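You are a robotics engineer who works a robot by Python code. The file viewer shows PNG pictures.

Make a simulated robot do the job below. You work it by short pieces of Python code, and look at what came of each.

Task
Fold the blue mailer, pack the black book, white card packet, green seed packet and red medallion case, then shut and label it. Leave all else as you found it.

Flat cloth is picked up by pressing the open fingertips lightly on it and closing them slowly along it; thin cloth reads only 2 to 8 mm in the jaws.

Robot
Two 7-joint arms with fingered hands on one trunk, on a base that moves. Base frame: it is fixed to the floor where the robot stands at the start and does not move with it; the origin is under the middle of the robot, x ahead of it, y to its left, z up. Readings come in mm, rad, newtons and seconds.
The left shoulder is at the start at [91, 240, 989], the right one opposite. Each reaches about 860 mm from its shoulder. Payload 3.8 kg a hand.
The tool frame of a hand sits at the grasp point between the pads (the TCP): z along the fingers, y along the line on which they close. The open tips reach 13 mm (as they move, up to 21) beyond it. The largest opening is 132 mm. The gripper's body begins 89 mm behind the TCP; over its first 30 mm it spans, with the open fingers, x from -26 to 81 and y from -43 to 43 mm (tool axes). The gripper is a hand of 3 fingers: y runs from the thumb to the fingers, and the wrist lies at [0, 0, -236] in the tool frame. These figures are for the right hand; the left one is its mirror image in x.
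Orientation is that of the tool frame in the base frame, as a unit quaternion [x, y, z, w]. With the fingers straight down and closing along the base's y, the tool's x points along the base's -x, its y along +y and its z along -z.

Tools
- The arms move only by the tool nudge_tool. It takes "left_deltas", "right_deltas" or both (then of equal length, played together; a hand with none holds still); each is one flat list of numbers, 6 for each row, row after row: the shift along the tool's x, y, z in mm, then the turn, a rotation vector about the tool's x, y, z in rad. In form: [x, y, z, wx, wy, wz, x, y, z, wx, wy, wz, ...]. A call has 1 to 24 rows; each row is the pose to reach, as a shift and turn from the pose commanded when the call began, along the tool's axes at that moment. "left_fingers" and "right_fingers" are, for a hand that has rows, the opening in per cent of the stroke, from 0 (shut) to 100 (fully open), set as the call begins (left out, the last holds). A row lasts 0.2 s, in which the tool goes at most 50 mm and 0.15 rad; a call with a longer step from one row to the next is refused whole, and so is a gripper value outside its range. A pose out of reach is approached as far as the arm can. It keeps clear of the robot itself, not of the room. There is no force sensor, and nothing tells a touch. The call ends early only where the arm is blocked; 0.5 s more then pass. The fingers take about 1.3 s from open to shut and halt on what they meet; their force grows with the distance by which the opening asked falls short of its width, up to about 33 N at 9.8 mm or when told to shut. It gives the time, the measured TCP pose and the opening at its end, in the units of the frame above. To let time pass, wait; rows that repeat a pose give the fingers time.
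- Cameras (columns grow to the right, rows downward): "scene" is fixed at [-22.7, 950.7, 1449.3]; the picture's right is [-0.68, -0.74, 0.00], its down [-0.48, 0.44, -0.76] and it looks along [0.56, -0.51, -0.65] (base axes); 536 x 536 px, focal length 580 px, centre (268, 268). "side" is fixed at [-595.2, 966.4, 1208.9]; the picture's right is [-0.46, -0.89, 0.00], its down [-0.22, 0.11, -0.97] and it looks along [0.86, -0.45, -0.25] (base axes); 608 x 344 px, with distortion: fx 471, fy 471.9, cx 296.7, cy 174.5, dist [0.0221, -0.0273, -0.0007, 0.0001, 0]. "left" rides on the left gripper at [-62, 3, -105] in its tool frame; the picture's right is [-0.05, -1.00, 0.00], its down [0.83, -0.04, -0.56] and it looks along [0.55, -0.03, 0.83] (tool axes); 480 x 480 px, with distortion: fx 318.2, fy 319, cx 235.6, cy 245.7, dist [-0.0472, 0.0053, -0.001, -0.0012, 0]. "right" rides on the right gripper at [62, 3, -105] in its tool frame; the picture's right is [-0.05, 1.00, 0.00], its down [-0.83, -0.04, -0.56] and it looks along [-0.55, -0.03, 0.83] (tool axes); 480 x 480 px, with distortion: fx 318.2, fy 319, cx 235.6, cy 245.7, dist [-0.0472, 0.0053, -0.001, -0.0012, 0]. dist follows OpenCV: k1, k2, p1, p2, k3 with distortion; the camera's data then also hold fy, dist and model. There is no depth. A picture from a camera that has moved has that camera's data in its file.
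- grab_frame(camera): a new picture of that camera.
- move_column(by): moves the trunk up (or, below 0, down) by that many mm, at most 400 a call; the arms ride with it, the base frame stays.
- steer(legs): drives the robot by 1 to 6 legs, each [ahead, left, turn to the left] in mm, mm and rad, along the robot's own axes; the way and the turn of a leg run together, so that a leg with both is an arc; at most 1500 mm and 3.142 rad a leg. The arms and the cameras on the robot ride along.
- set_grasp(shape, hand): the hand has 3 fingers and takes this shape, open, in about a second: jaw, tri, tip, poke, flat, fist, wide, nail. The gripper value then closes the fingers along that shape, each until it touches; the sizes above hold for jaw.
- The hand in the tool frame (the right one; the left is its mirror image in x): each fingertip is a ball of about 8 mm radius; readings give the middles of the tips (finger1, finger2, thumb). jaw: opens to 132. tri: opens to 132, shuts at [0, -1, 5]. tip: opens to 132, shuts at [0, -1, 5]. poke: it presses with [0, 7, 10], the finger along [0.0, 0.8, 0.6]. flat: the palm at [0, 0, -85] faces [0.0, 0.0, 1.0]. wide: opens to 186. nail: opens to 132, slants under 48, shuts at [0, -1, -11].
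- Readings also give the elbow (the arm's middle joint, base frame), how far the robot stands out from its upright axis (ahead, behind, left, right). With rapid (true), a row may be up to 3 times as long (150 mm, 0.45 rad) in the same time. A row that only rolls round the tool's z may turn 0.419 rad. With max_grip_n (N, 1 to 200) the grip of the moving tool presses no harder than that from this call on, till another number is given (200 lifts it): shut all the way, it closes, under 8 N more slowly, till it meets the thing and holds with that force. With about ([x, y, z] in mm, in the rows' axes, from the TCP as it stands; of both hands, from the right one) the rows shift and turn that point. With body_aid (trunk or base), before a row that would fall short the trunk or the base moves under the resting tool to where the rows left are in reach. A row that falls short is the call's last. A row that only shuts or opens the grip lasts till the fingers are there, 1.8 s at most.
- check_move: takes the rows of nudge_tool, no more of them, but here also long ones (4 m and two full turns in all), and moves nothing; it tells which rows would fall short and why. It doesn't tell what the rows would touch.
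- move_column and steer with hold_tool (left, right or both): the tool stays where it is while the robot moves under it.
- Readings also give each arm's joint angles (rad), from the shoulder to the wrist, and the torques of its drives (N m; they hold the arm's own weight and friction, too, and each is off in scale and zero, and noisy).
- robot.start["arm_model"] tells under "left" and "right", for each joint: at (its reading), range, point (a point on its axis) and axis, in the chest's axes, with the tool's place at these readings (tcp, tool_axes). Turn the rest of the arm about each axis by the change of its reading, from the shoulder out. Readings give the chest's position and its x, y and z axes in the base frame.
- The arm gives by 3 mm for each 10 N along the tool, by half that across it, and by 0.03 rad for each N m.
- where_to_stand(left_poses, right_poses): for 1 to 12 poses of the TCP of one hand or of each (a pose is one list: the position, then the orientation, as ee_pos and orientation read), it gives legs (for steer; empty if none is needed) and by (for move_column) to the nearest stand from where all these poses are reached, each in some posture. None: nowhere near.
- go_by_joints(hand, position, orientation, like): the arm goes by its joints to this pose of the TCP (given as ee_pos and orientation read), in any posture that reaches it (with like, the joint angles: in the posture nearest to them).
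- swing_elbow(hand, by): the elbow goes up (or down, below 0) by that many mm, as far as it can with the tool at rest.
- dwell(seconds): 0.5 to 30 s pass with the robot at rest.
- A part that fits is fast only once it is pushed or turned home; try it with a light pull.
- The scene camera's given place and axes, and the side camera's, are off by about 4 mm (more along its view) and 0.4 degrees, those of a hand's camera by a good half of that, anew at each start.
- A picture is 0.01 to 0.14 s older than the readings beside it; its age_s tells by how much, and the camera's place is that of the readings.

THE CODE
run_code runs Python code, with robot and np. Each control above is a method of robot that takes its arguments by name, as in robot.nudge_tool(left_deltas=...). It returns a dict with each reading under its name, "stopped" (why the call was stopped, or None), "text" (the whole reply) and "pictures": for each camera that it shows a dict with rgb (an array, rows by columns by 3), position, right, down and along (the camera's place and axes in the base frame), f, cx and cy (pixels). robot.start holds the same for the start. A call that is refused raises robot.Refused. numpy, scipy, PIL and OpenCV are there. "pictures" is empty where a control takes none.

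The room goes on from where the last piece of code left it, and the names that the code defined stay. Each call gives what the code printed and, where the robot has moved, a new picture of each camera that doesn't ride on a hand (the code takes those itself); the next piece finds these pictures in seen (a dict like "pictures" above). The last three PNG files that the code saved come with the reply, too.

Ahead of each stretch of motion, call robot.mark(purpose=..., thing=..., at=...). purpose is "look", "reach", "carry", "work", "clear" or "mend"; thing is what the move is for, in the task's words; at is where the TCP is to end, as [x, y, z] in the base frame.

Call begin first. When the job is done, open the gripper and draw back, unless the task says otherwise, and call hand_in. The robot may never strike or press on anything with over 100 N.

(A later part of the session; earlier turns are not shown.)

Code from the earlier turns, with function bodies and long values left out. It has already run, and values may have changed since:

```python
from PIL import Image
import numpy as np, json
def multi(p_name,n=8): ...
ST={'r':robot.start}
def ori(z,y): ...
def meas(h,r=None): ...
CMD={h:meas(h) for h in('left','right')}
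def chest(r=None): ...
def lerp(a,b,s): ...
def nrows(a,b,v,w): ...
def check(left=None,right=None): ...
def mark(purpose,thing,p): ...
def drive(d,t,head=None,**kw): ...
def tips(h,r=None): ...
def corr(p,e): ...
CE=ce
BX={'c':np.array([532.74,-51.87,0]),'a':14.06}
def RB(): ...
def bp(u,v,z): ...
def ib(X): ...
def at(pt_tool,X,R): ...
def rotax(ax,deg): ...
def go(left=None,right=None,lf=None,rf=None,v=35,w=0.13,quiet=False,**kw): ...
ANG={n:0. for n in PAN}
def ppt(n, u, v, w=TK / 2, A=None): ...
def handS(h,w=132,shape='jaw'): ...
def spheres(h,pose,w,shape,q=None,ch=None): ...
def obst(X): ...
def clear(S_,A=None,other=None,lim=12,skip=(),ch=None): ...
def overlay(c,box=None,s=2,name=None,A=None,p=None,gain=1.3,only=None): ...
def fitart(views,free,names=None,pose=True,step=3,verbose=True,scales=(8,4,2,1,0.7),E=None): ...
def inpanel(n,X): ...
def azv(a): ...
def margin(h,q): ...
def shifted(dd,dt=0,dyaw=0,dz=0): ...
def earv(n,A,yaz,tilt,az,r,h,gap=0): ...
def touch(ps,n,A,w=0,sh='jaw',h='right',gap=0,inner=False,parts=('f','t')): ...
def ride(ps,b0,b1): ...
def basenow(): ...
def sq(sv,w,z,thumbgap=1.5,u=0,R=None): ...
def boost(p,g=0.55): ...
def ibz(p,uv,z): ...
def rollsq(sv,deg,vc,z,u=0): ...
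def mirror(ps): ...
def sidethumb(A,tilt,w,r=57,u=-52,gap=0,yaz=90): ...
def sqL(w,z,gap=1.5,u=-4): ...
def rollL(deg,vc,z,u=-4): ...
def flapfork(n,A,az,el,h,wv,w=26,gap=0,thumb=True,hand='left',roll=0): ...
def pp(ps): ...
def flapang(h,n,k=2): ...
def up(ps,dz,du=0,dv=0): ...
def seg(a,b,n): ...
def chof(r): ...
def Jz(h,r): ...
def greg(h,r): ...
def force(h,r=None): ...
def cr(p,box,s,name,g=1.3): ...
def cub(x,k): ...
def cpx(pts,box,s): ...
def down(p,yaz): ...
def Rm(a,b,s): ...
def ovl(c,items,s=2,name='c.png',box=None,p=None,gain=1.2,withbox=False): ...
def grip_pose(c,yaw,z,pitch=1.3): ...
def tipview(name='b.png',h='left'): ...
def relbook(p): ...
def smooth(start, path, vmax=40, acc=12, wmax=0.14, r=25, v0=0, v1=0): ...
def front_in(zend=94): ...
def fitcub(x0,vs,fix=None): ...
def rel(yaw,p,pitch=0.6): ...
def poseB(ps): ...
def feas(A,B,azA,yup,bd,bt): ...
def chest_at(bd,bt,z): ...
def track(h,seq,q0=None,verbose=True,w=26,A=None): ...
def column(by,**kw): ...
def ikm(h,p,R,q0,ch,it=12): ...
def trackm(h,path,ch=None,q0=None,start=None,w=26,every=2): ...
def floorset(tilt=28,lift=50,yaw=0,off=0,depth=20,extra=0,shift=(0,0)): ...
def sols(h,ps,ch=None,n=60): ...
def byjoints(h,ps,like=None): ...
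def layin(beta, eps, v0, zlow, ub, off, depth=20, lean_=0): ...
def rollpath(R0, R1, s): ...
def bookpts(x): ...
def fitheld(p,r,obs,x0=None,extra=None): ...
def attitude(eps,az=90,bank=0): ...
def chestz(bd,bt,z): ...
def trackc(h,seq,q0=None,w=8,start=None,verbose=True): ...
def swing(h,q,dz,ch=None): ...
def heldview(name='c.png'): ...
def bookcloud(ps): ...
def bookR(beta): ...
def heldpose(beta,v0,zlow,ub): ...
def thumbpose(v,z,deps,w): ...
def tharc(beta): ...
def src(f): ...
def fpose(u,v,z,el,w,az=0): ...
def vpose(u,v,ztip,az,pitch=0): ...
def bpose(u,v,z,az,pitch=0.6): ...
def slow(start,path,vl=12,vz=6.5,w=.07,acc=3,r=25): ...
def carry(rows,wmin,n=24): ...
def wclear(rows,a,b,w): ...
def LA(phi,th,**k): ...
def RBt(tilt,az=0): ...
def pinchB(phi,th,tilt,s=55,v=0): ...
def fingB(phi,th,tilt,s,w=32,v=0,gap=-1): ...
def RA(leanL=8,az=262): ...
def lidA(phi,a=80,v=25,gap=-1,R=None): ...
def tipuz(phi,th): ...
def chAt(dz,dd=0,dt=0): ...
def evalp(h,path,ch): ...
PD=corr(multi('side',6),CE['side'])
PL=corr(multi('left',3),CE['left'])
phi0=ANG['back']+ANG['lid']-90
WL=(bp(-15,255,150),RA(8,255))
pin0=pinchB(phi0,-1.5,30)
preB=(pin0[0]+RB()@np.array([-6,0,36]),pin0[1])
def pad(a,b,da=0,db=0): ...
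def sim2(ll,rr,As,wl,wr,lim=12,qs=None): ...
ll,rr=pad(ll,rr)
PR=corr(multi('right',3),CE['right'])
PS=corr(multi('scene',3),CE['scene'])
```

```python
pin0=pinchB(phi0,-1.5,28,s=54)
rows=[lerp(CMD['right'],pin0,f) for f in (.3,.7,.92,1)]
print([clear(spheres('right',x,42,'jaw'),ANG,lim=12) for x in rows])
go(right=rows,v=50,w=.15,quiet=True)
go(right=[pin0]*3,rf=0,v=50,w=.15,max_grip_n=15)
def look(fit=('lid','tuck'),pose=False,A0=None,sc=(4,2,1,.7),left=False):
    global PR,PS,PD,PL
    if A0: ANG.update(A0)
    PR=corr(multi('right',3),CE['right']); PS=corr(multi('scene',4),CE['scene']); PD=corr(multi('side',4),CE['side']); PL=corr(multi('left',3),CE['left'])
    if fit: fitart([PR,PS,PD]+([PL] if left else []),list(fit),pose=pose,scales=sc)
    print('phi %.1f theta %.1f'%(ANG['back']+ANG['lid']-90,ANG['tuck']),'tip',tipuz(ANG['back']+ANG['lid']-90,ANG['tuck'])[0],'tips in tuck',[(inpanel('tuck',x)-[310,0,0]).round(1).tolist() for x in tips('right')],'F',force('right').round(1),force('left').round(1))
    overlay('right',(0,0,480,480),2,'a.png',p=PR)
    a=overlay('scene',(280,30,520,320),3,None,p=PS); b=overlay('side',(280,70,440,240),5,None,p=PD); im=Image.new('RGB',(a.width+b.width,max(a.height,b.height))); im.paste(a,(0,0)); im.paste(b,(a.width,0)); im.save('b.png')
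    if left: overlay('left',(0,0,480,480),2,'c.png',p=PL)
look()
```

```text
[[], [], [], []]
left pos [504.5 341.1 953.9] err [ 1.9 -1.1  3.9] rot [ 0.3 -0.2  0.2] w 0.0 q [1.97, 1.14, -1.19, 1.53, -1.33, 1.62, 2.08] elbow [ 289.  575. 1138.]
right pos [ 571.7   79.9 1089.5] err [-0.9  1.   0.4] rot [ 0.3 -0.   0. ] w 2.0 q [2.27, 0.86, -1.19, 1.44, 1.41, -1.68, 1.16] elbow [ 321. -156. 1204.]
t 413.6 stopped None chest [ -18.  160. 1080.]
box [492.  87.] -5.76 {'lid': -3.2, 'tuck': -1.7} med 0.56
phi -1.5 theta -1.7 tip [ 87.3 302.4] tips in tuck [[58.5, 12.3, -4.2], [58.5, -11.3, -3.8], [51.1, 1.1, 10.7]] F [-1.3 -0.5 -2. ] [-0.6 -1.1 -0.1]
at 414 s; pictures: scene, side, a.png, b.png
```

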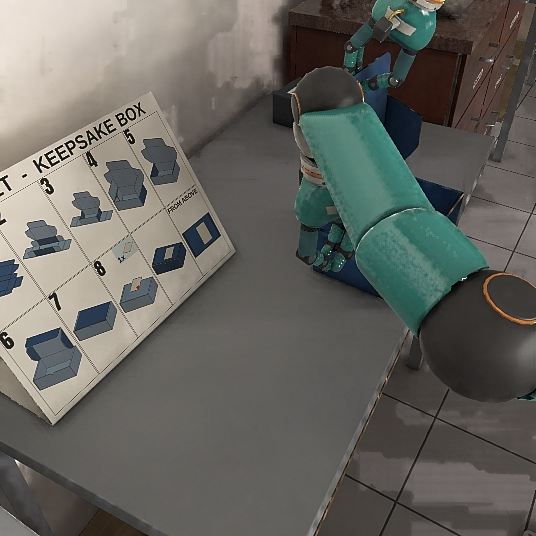

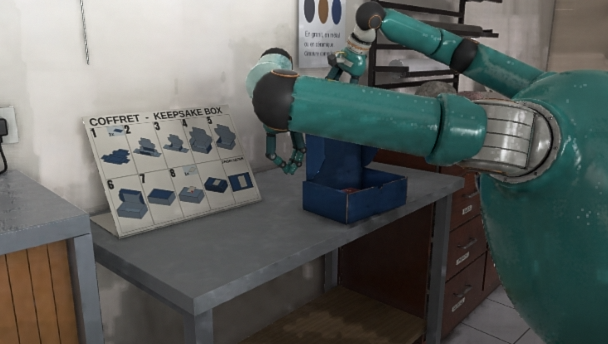

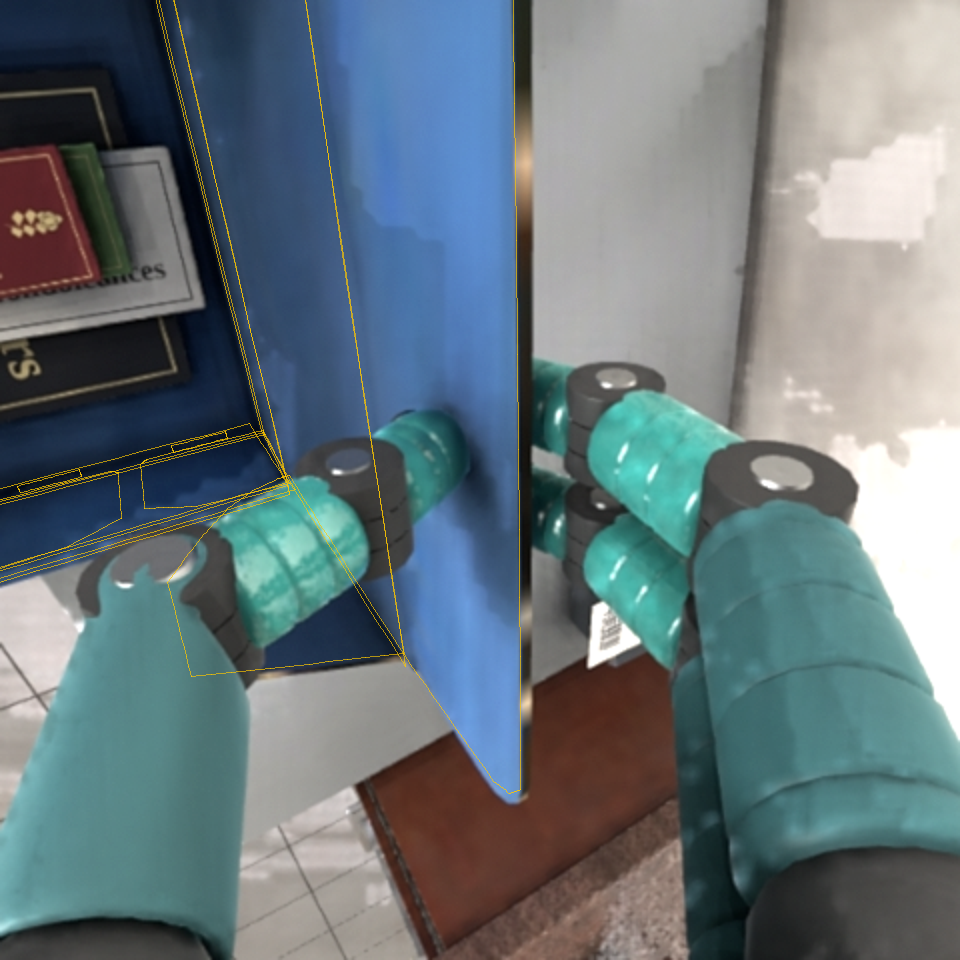

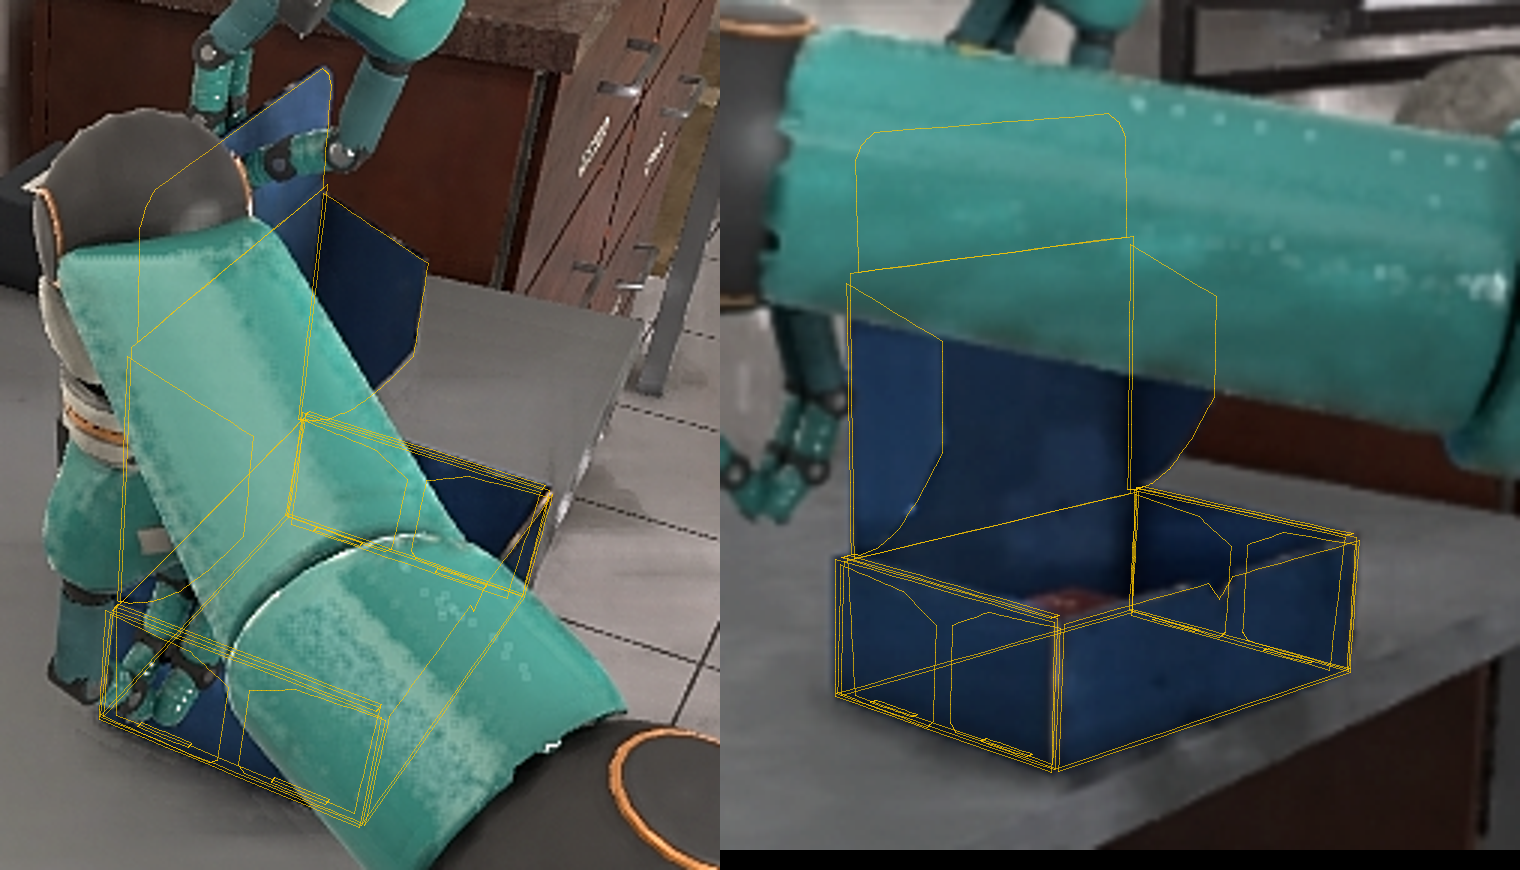

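```python
K=np.array([(-1.5,-1.5,28),(-1.2,3,34),(-.5,10,40),(1,19,45),(2,28,49),(3,38,53),(4,48,57),(4,55,59)],float)
rows=[pinchB(*k,s=54) for k in K[1:]]
mark('work','blue mailer',pinchB(5,90,72)[0])
go(right=rows,v=50,w=.15)
look(A0=dict(lid=4+90-ANG['back'],tuck=55),sc=(10,6,3,1.5,.7))
```

```text
left pos [503.8 341.  954.4] err [ 1.1 -1.2  4.4] rot [ 0.1 -0.1  0.1] w 0.0 q [1.94, 1.12, -1.2, 1.52, -1.34, 1.6, 2.07] elbow [ 291.  576. 1147.]
right pos [ 503.    87.  1068.3] err [-5.9  1.7  7.4] rot [ 0.7 -0.6  0.4] w 3.2 q [2.17, 0.96, -1.31, 2.18, 0.86, -1.73, 1.74] elbow [ 310. -195. 1195.]
t 415.5 stopped None chest [ -21.  159. 1091.]
box [492.  87.] -5.76 {'lid': 9.1, 'tuck': 43.5} med 8.28
phi 10.7 theta 43.5 tip [ -8.  271.3] tips in tuck [[50.5, 12.8, -20.1], [50.7, -10.3, -20.4], [52.8, 1.4, -4.3]] F [-0.5 -0.5 10.3] [ 0.3 -2.  -1.6]
at 415 s; pictures: scene, side, a.png, b.png
```

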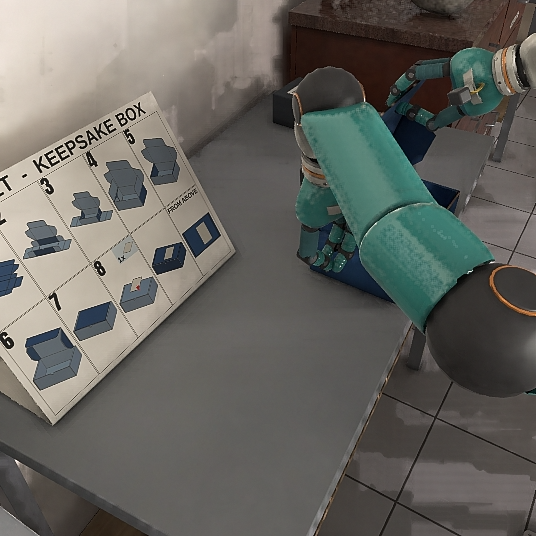

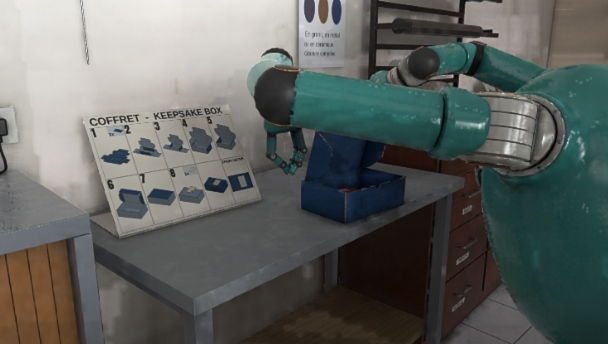

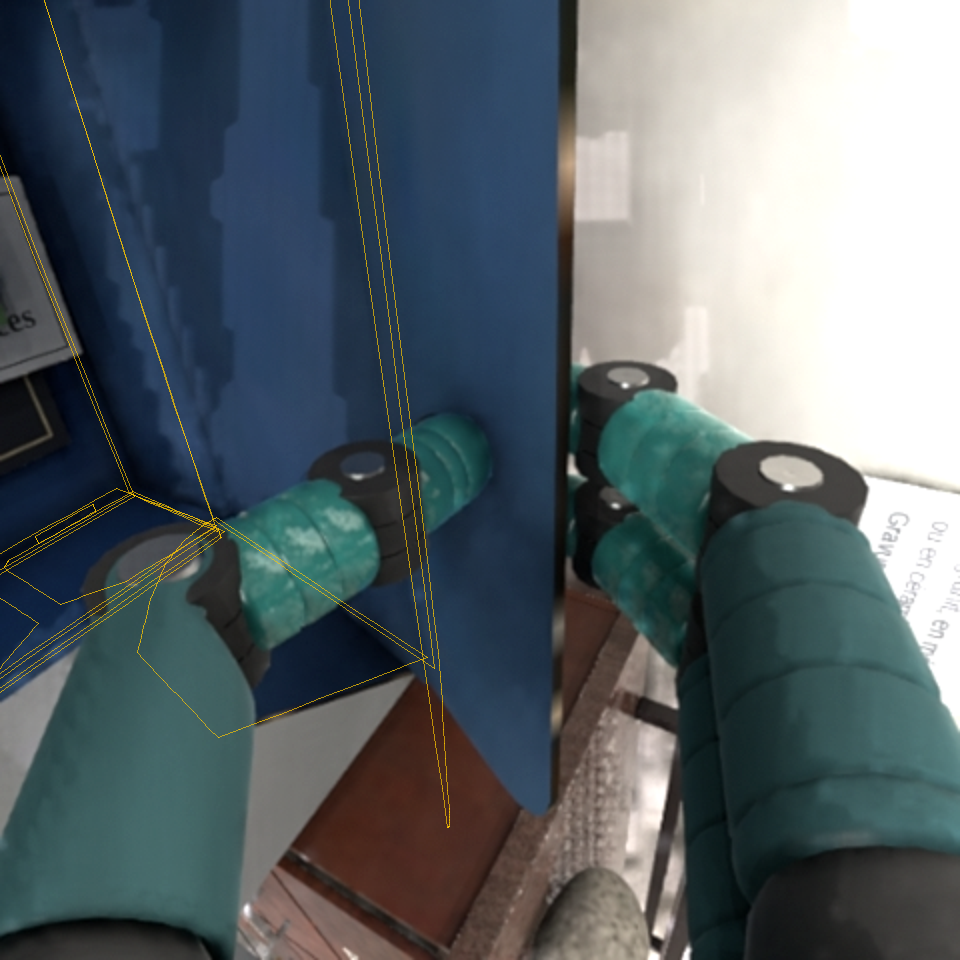

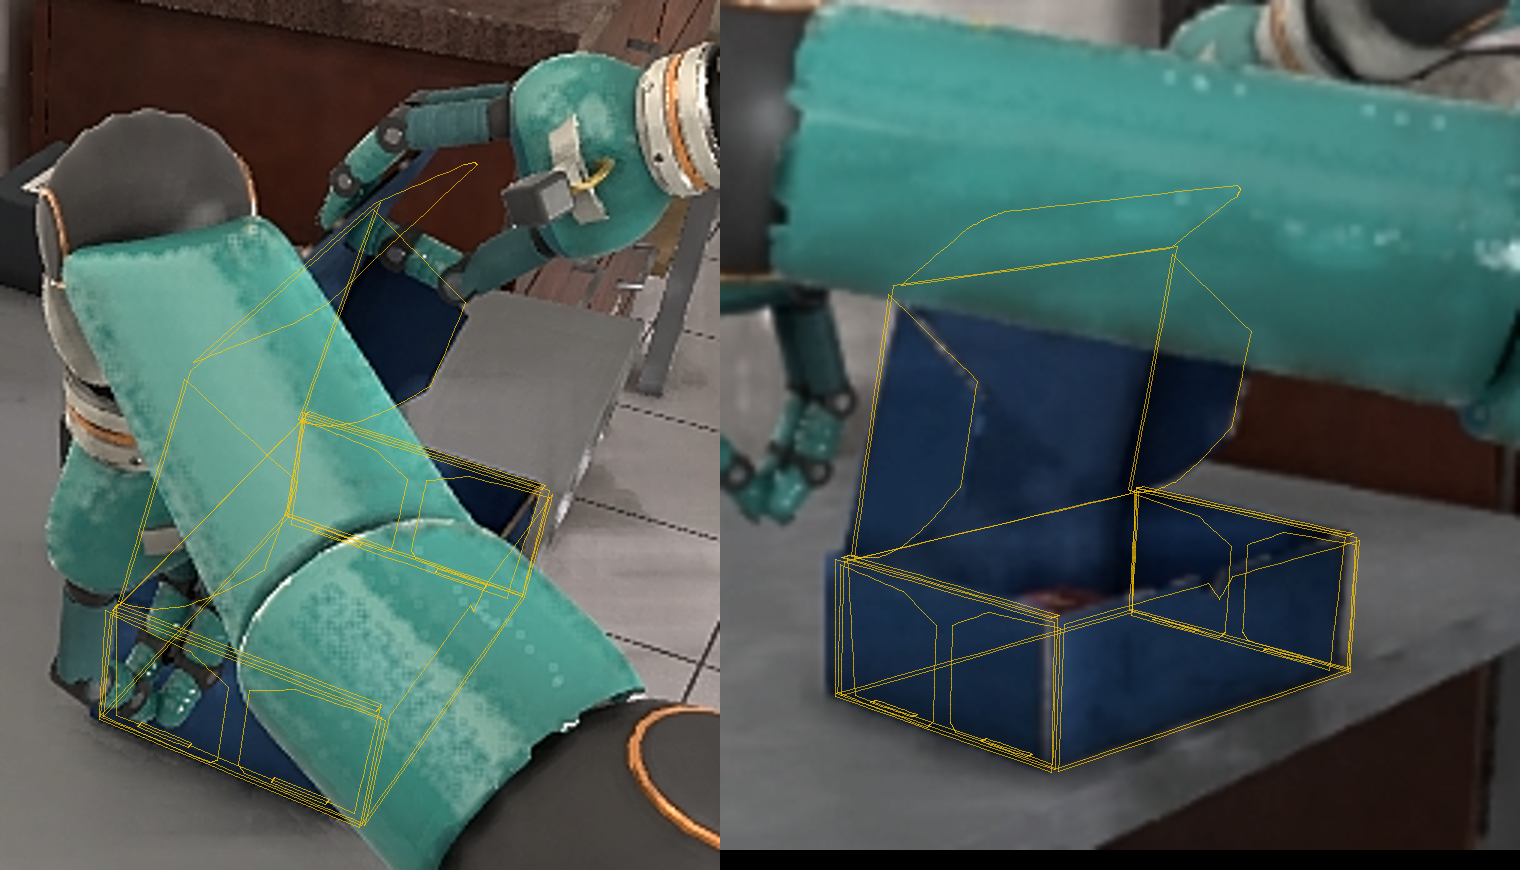

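```python
BX['c']=BX['c']+np.array([8,0,0])
ANG.update(lid=16+90-ANG['back'],tuck=10)
fitart([PR,PS,PD],['lid','tuck'],pose=True,scales=(14,8,4,2,1,.7))
look(fit=('lid','tuck','back','tip'),pose=True,sc=(2,1,.7),left=True)
print(np.round(ST['r']['right_fingertips'],1).tolist())
```

```text
box [499.8  85.9] -5.45 {'lid': 14.9, 'tuck': 7.4} med 0.52
box [494.4  87.5] -5.75 {'lid': 13.9, 'tuck': 9.8, 'back': 91.1, 'tip': 1.0} med 0.89
phi 15.0 theta 9.8 tip [  9.8 291.4] tips in tuck [[53.3, 12.1, -1.0], [53.7, -11.1, -1.2], [47.6, 0.6, 13.8]] F [-0.5 -0.5 10.3] [ 0.3 -2.  -1.6]
[[11.7, 10.9, 5.1], [-11.4, 11.4, 4.6], [0.2, -4.5, 1.2]]
at 415 s; pictures: a.png, b.png, c.png
```

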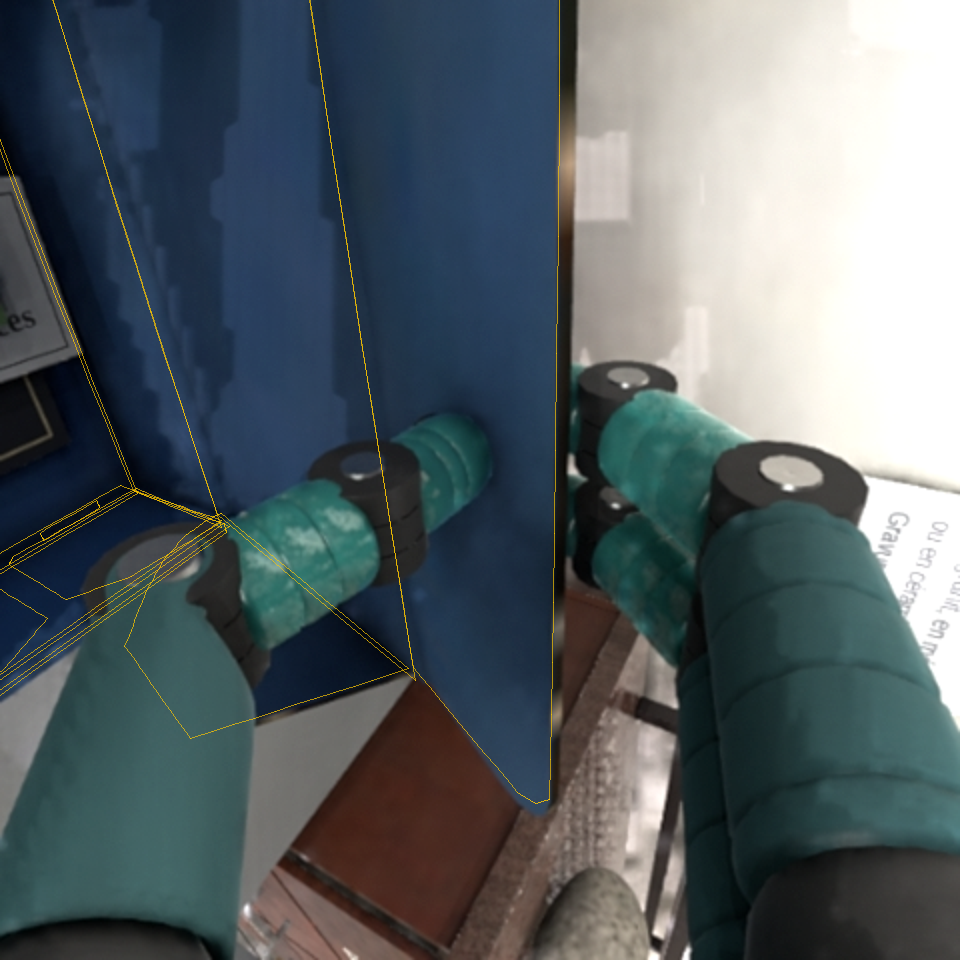

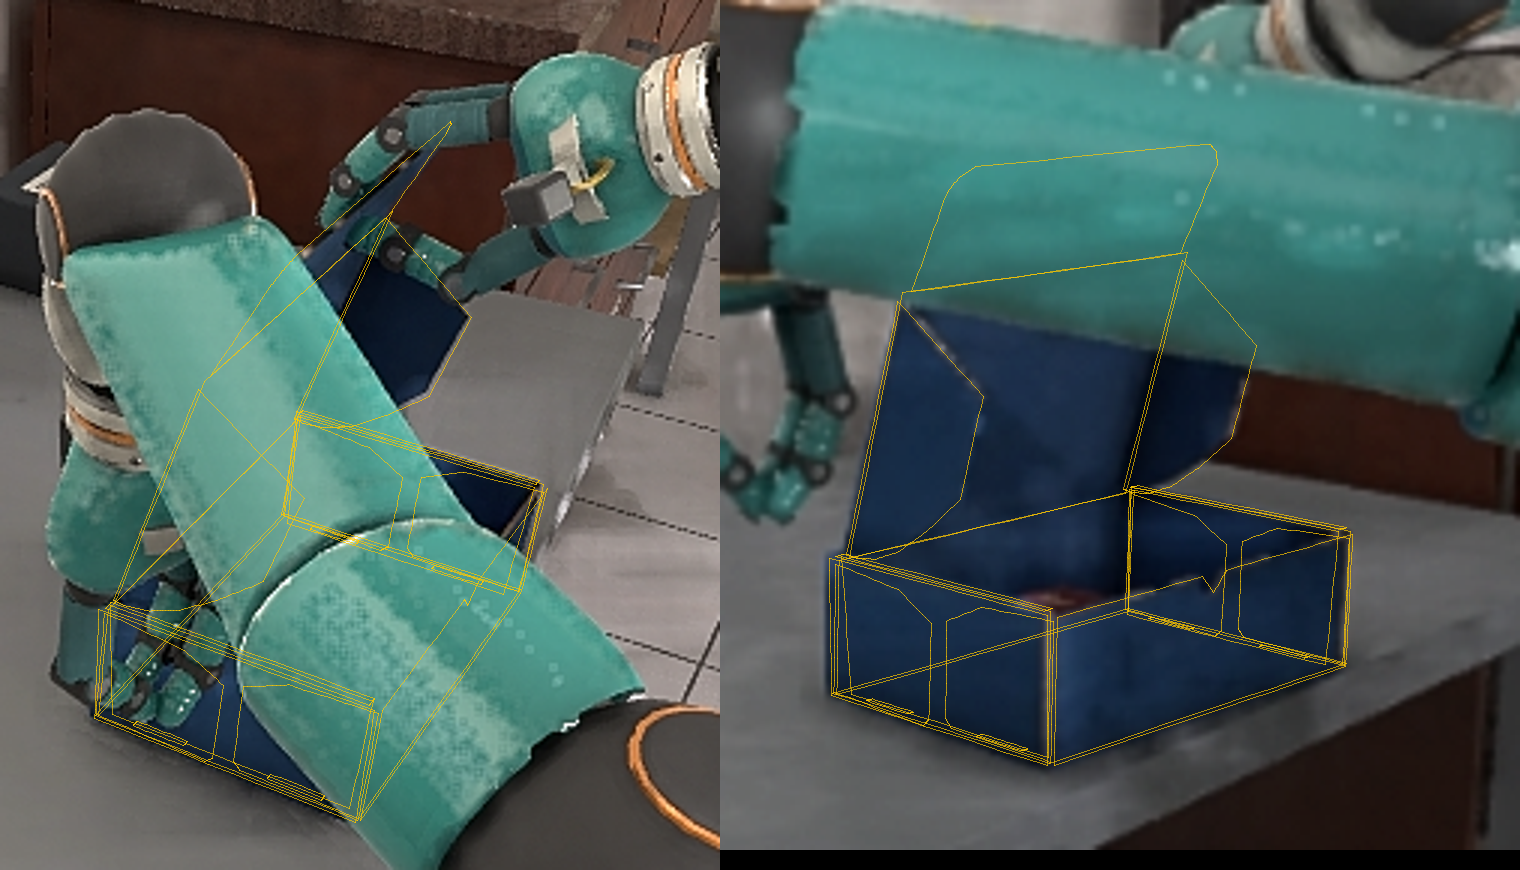

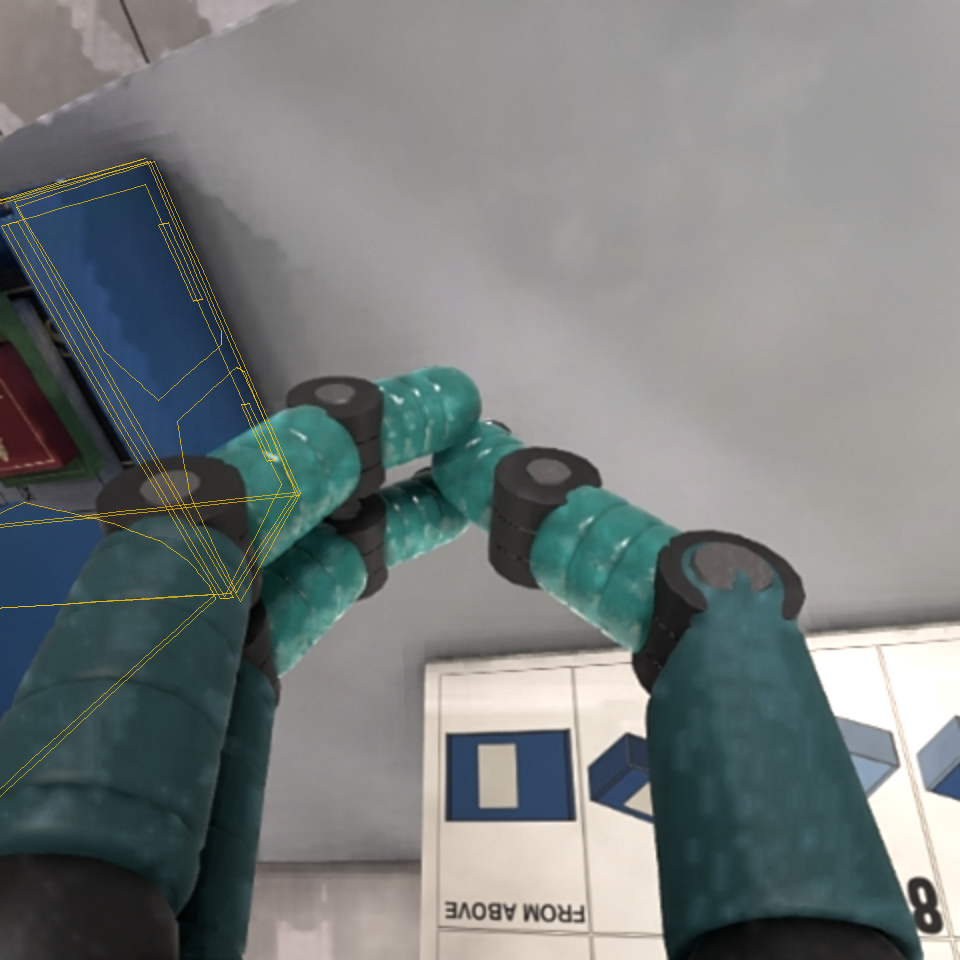

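```python
BX['c']=np.array([499.8,85.9,0]); BX['a']=-5.45; ANG.update(back=91.6,tip=0,lid=14.9,tuck=7.4)
print([ (inpanel('tuck',x)-[310,0,0]).round(1).tolist() for x in tips('right')], ib(CMD['right'][0]).round(1), ib(meas('right')[0]).round(1))
K=np.array([(8,24,60),(3,32,62),(1,40,64),(0,50,66),(0,60,68)],float)
rows=[pinchB(*k,s=50.5) for k in K]
print([ib(x[0]).round(1) for x in rows])
go(right=rows,rf=0,v=50,w=.15,max_grip_n=30)
look(A0=dict(lid=3+90-ANG['back'],tuck=50),sc=(14,8,4,2,1,.7))
print(np.round(ST['r']['right_fingertips'],1).tolist())
```

```text
[[54.7, 13.1, 0.2], [55.1, -10.0, 0.2], [48.8, 1.7, 15.0]] [  9.1   0.3 260.9] [  3.1   1.4 268.3]
[array([ 25.8,   0. , 274.8]), array([ 36.9,   0. , 274.4]), array([ 38. ,  -0. , 271.2]), array([ 35.1,  -0. , 265.5]), array([ 30. ,  -0. , 258.1])]
left pos [503.6 341.4 954.8] err [ 0.9 -0.8  4.8] rot [ 0.3 -0.   0.3] w 0.0 q [1.94, 1.13, -1.2, 1.52, -1.34, 1.6, 2.07] elbow [ 289.  573. 1149.]
right pos [ 526.1   84.3 1068.3] err [-3.5  1.2 10.2] rot [ 0.9 -0.5  0. ] w 2.5 q [2.13, 0.95, -1.38, 2.19, 0.62, -1.73, 1.77] elbow [ 317. -195. 1180.]
t 417.0 stopped None chest [ -22.  159. 1091.]
box [499.8  85.9] -5.45 {'lid': 3.5, 'tuck': 32.8} med 0.84
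phi 5.1 theta 32.8 tip [ 21.4 287.7] tips in tuck [[53.7, 13.0, -2.7], [54.8, -10.6, -4.0], [51.0, 0.9, 10.5]] F [-1.4  1.3 13.6] [-0.3 -0.6  0. ]
[[12.2, 9.4, 5.0], [-11.4, 11.4, 4.6], [0.0, -3.2, 0.6]]
at 418 s; pictures: scene, side, a.png, b.png
```

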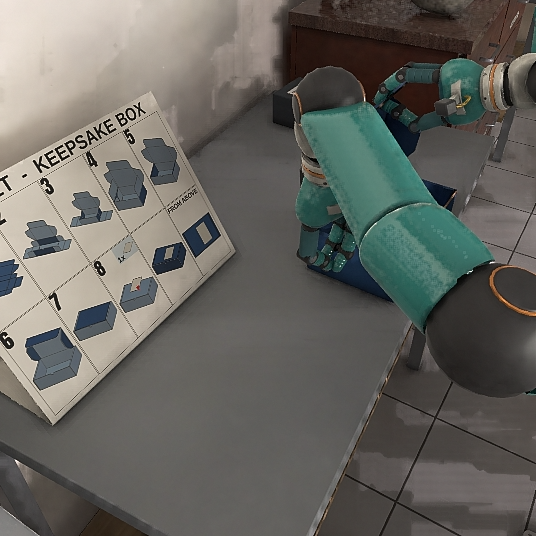

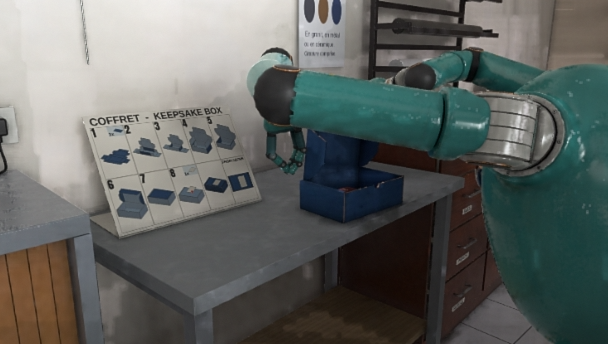

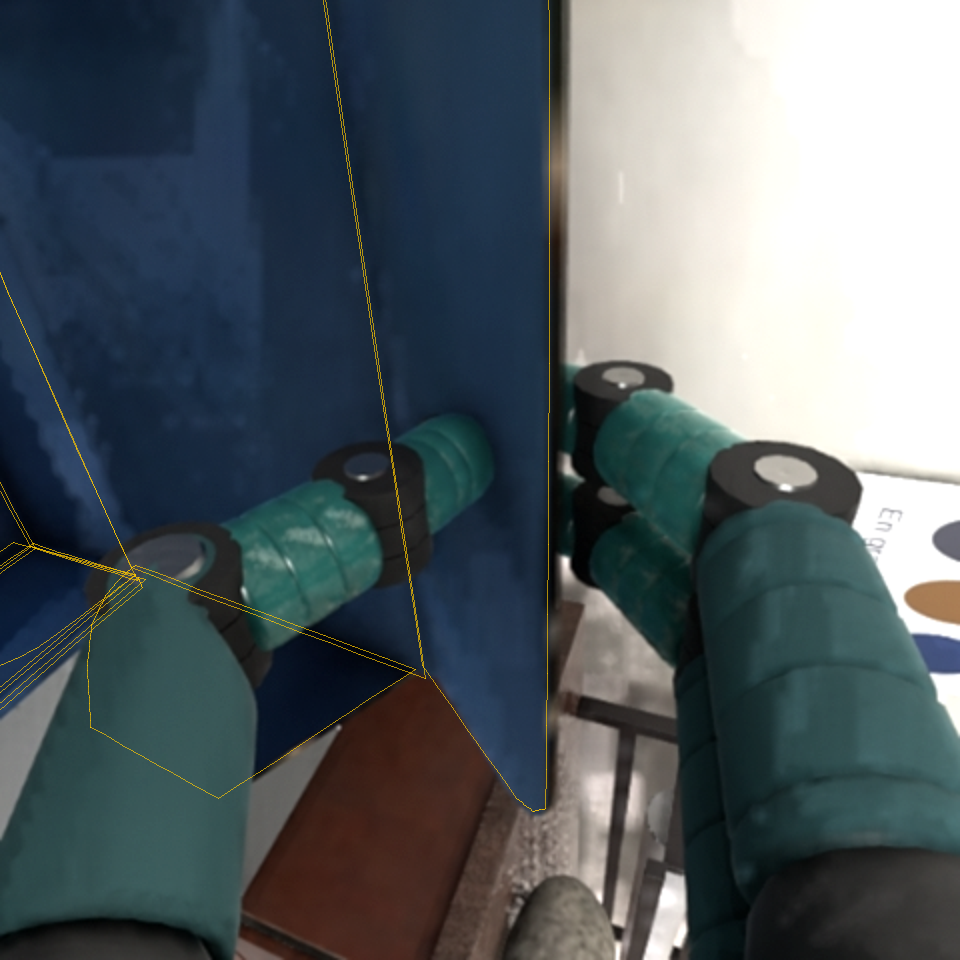

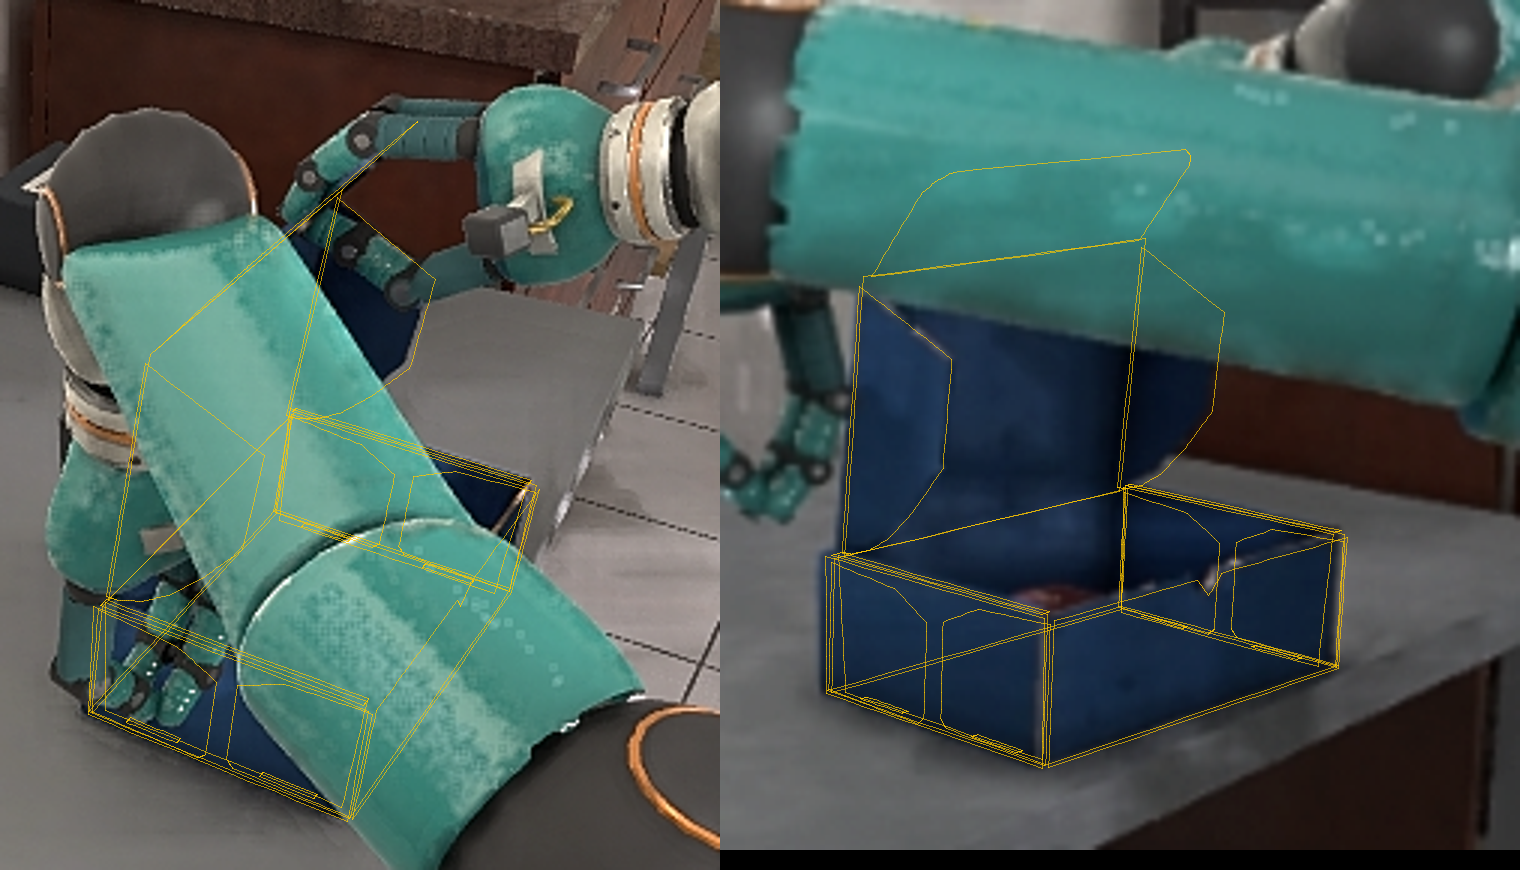

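```python
look(fit=('lid','tuck'),pose=True,sc=(3,1.5,.7))
def RK(lean_=52,az=195,far=3):
    return rotax(RB()@[0,1.,0],far)@rotax(RB()@[1.,0,0],-lean_)@ori([0,0,-1],RB()@azv(az))
def backstop(R,v=0,z=52,gap=0):
    X,r,n=handS('left',0,'jaw'); Y=X@R.T@RB(); i=(Y[:,0]-r).argmin()
    o=np.argsort(Y[:,0]-r)[:60]; parts={}
    for j in o: parts.setdefault(n[j],round(float(Y[j,0]-r[j]-(Y[i,0]-r[i])),1))
    u0=ib(ppt('back',80+z,v,0))[0]
    return at(X[i],bp(u0+r[i]+gap,v,z),R),parts,X[i]
for az in (180,190,200):
    ps,parts,xi=backstop(RK(52,az)); print(az,parts,xi.round(),ps[0].round(),clear(spheres('left',ps,0,'jaw'),ANG,lim=20))
BS=backstop(RK(52,190))[0]
seqB=[(pinchB(4,60,68,53),LA(4,60),2),(pinchB(3,90,72,53),LA(3,90),2),(fingB(5,95,72,53),LA(5,95),32),(fingB(20,100,68,50),LA(20,100),32),(fingB(40,102,62,46),LA(40,102),32),(fingB(60,104,55,42),LA(60,104),32),(fingB(71,102,50,40),LA(71,102),32)]
pathL=[up(BS,70,25,150),up(BS,25,20,40),BS,up(BS,80,0,0),lidA(71,a=70,v=20,R=RK(30,190,0)),lidA(90,a=90,v=20,R=RK(25,190,0))]
def evalq(h,path,ch):
    q=np.array(ST['r'][h+'_joint angles']); pv=meas(h); c0=chest()
    for k in range(6): q=ikm(h,*pv,q,lerp(c0,ch,(k+1)/6))[0]
    mm=(9,0); me=0; mc=1e9
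    for i,p in enumerate(path):
        n=nrows(pv,p,40,.2)
        for k in range(n):
            p_=lerp(pv,p,(k+1)/n); q,e,er=ikm(h,*p_,q,ch,it=8); mm=min(mm,margin(h,q)); me=max(me,e); S_=spheres(h,p_,20,'jaw',q,ch); mc=min(mc,(obst(S_[0])['table']-S_[1])[-14:].min())
        pv=p
    return '%.2f j%d E%.0f armtab %.0f'%(mm+(me,mc)),q.round(1).tolist()
for dy in (-10,-15,-20):
    for dd in (0,30,60):
        ch=shifted(dd,0,dy); print(dy,dd,'R',evalq('right',[s[0] for s in seqB],ch),'L',evalq('left',pathL[:3],ch),evalq('left',pathL,ch)[0])
```

```text
box [505.6  84.9] -5.45 {'lid': 4.7, 'tuck': 33.8} med 0.4
phi 6.3 theta 33.8 tip [ 15.7 285.7] tips in tuck [[55.4, 13.4, -3.2], [56.4, -10.2, -4.5], [53.2, 1.4, 10.1]] F [-1.4  1.3 13.6] [-0.3 -0.6  0. ]
180 {'f0': 0.0, 'f1': 4.2, 'palm': 6.3, 'wrist': 8.3, 'cuff': 20.4, 'f2': 23.5, 'cam': 32.7, 'blk': 44.8, 't2': 50.8, 't1': 60.1, 't0': 74.6} [-12.  40. -41.] [632.  33. 834.] ['f0-back -0', 'f0-lid 3', 'f2-table 14']
190 {'f0': 0.0, 'f1': 4.1, 'palm': 8.0, 'wrist': 9.5, 'cuff': 21.6, 'cam': 22.1, 'f2': 23.0, 't2': 51.8, 'blk': 51.8, 't1': 60.8, 't0': 75.1} [-12.  40. -41.] [633.  37. 828.] ['f0-back -0', 'f0-lid 7', 'f2-table 9']
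200 {'f0': 0.0, 'f1': 3.9, 'palm': 8.9, 'wrist': 9.5, 'cam': 10.7, 'cuff': 21.5, 'f2': 21.8, 't2': 51.3, 'blk': 57.4, 't1': 59.8, 't0': 73.3} [-12.  40. -41.] [634.  41. 823.] ['f0-back -0', 'f0-lid 7', 'cam-bearL 18', 'cam-sideL 18', 'cam-innerL 19', 'f2-table 5']
-10 0 R ('0.18 j6 E0 armtab 237', [1.9, 0.6, -1.5, 2.3, 0.6, -1.8, 2.0]) L ('0.01 j4 E16 armtab 139', [1.8, 0.4, -1.3, 0.1, -0.7, 1.3, 0.2]) 0.01 j3 E1178 armtab 139
-10 30 R ('0.12 j6 E0 armtab 238', [1.9, 0.6, -1.6, 2.3, 0.6, -1.8, 2.1]) L ('0.55 j6 E0 armtab 134', [1.6, 0.6, -0.9, 0.7, -1.2, 1.2, 0.5]) 0.55 j6 E0 armtab 134
-10 60 R ('0.07 j6 E0 armtab 237', [2.0, 0.5, -1.6, 2.4, 0.7, -1.9, 2.2]) L ('0.57 j6 E0 armtab 130', [1.5, 0.7, -0.9, 1.0, -1.2, 1.1, 0.7]) 0.57 j6 E0 armtab 130
-15 0 R ('0.23 j6 E0 armtab 239', [1.9, 0.5, -1.5, 2.2, 0.6, -1.7, 1.9]) L ('0.42 j4 E0 armtab 136', [1.6, 0.6, -0.9, 0.6, -1.1, 1.2, 0.5]) 0.42 j4 E0 armtab 136
-15 30 R ('0.17 j6 E0 armtab 237', [1.9, 0.5, -1.5, 2.3, 0.6, -1.8, 2.0]) L ('0.59 j6 E0 armtab 135', [1.5, 0.7, -0.9, 1.0, -1.1, 1.1, 0.6]) 0.59 j6 E0 armtab 135
-15 60 R ('0.11 j6 E0 armtab 238', [2.0, 0.5, -1.6, 2.3, 0.6, -1.9, 2.1]) L ('0.52 j4 E0 armtab 135', [1.5, 0.8, -1.0, 1.2, -1.1, 1.0, 0.7]) 0.52 j4 E0 armtab 135
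-20 0 R ('0.27 j6 E0 armtab 244', [1.9, 0.4, -1.5, 2.1, 0.6, -1.7, 1.8]) L ('0.61 j6 E0 armtab 136', [1.5, 0.8, -1.0, 0.9, -1.0, 1.1, 0.5]) 0.61 j6 E0 armtab 136
-20 30 R ('0.21 j6 E0 armtab 238', [1.9, 0.4, -1.5, 2.2, 0.6, -1.8, 1.9]) L ('0.58 j4 E0 armtab 137', [1.5, 0.9, -1.0, 1.1, -0.9, 1.0, 0.6]) 0.58 j4 E0 armtab 137
-20 60 R ('0.15 j6 E0 armtab 238', [2.0, 0.4, -1.6, 2.3, 0.6, -1.8, 2.0]) L ('0.46 j4 E0 armtab 138', [1.5, 1.0, -1.1, 1.3, -0.9, 0.8, 0.7]) 0.46 j4 E0 armtab 138
at 418 s; pictures: a.png, b.png
```

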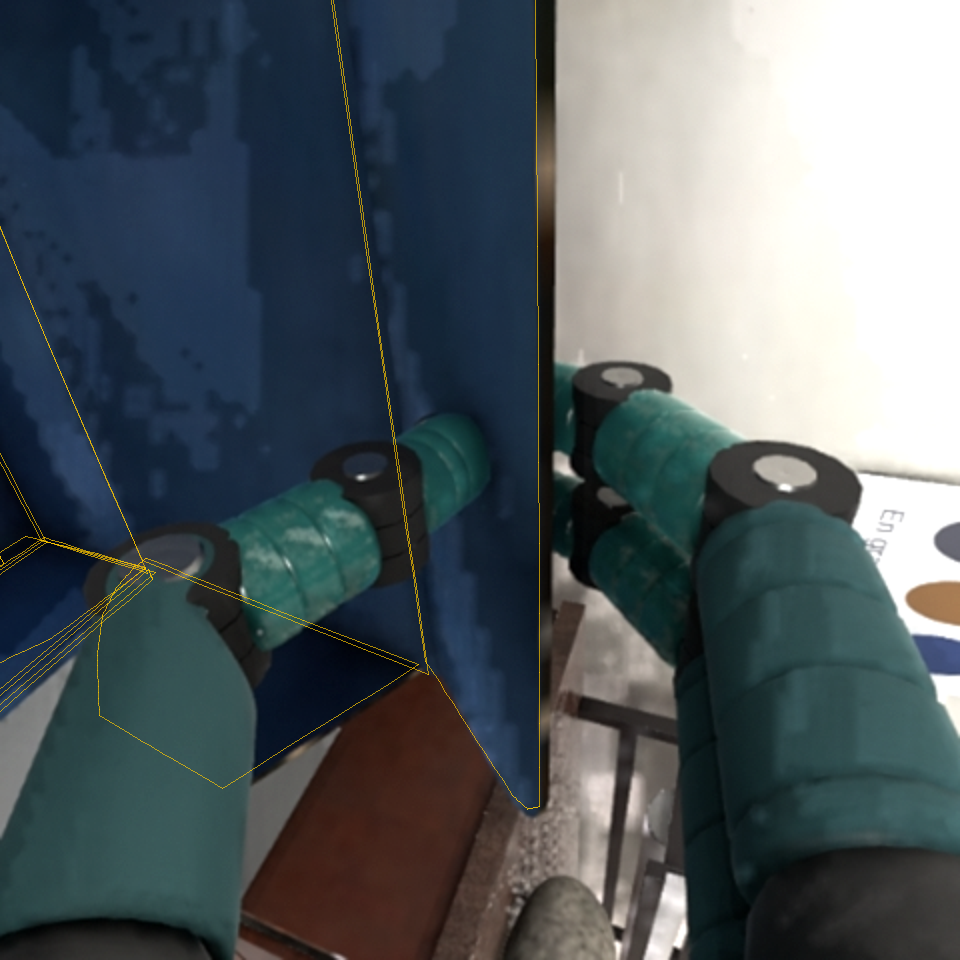

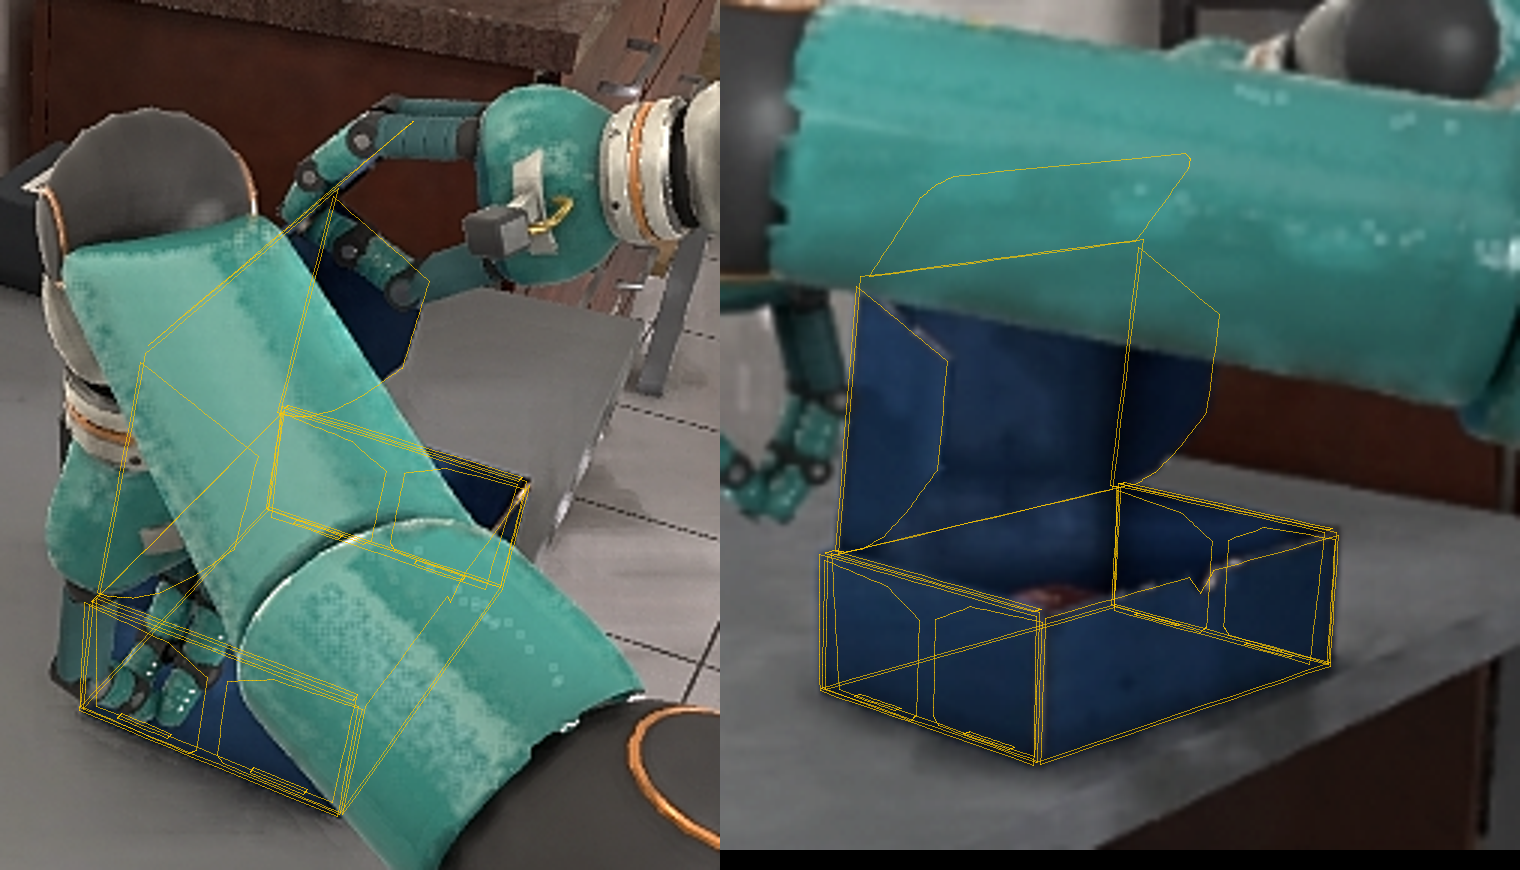

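```python
BS=backstop(RK(48,185,5),z=58)[0]
mark('reach','blue mailer',BS[0])
b=basenow(); print(b); c0=dict(CMD)
r=drive(b[0],b[1],ST['r']['robot x, y, heading'][2]-np.radians(20),hold_tool='both')
print(r['text'][:300])
print((meas('right')[0]-c0['right'][0]).round(1))
look(fit=('lid','tuck'),pose=True,sc=(6,3,1.5,.7))
```

```text
(np.float64(-54.22419307943421), np.float64(158.55909587558904), np.float64(-0.10484340652584322))
robot at [-56.8 159.4   0. ] -20.1 [595.0, 280.0, 603.0, 306.0]
left pos [504.5 339.2 954.1] err [0. 0. 0.] rot [0. 0. 0.] w 0.0 q [1.78, 1.74, -1.18, 1.86, -1.22, 1.5, 2.12] elbow [ 308.  592. 1172.]
right pos [ 528.1   83.7 1061.4] err [0. 0. 0.] rot [0. 0. 0.] w 2.5 q [2.21, 0.54, -1.39, 1.86, 0.59, -1.49, 1.66] elbow [ 237. -184. 1177.]
t 420.9 stopped None chest [ -23.  148. 1090.]
clock: 420.9
left_ee_pos: [360.6, 489.4, 954.1]
left_orientation: [0.998, -0.012, 0.017, 0.065]
left_grip_width: 0.0
left_shape: jaw
left_fingertips: [[-12.5, 5.2, 3.7], [11.6, 5.0, 4.6], [0.4, -2.8, 2.7]]
left_joint angles: [1.778, 1.737, -1.183, 1.864, -1.223, 1.499, 2.124]
left_joint torques: [7.
[-1.5  0.6  3.3]
box [507.6  84.3] -5.55 {'lid': 2.6, 'tuck': 49.6} med 0.5
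phi 4.2 theta 49.6 tip [  9.8 274. ] tips in tuck [[53.9, 13.8, -4.2], [54.1, -10.1, -4.2], [51.6, 1.8, 8.7]] F [-1.8  0.9  3. ] [ 0.1 -1.4  0.7]
at 421 s; pictures: scene, side, a.png, b.png
```

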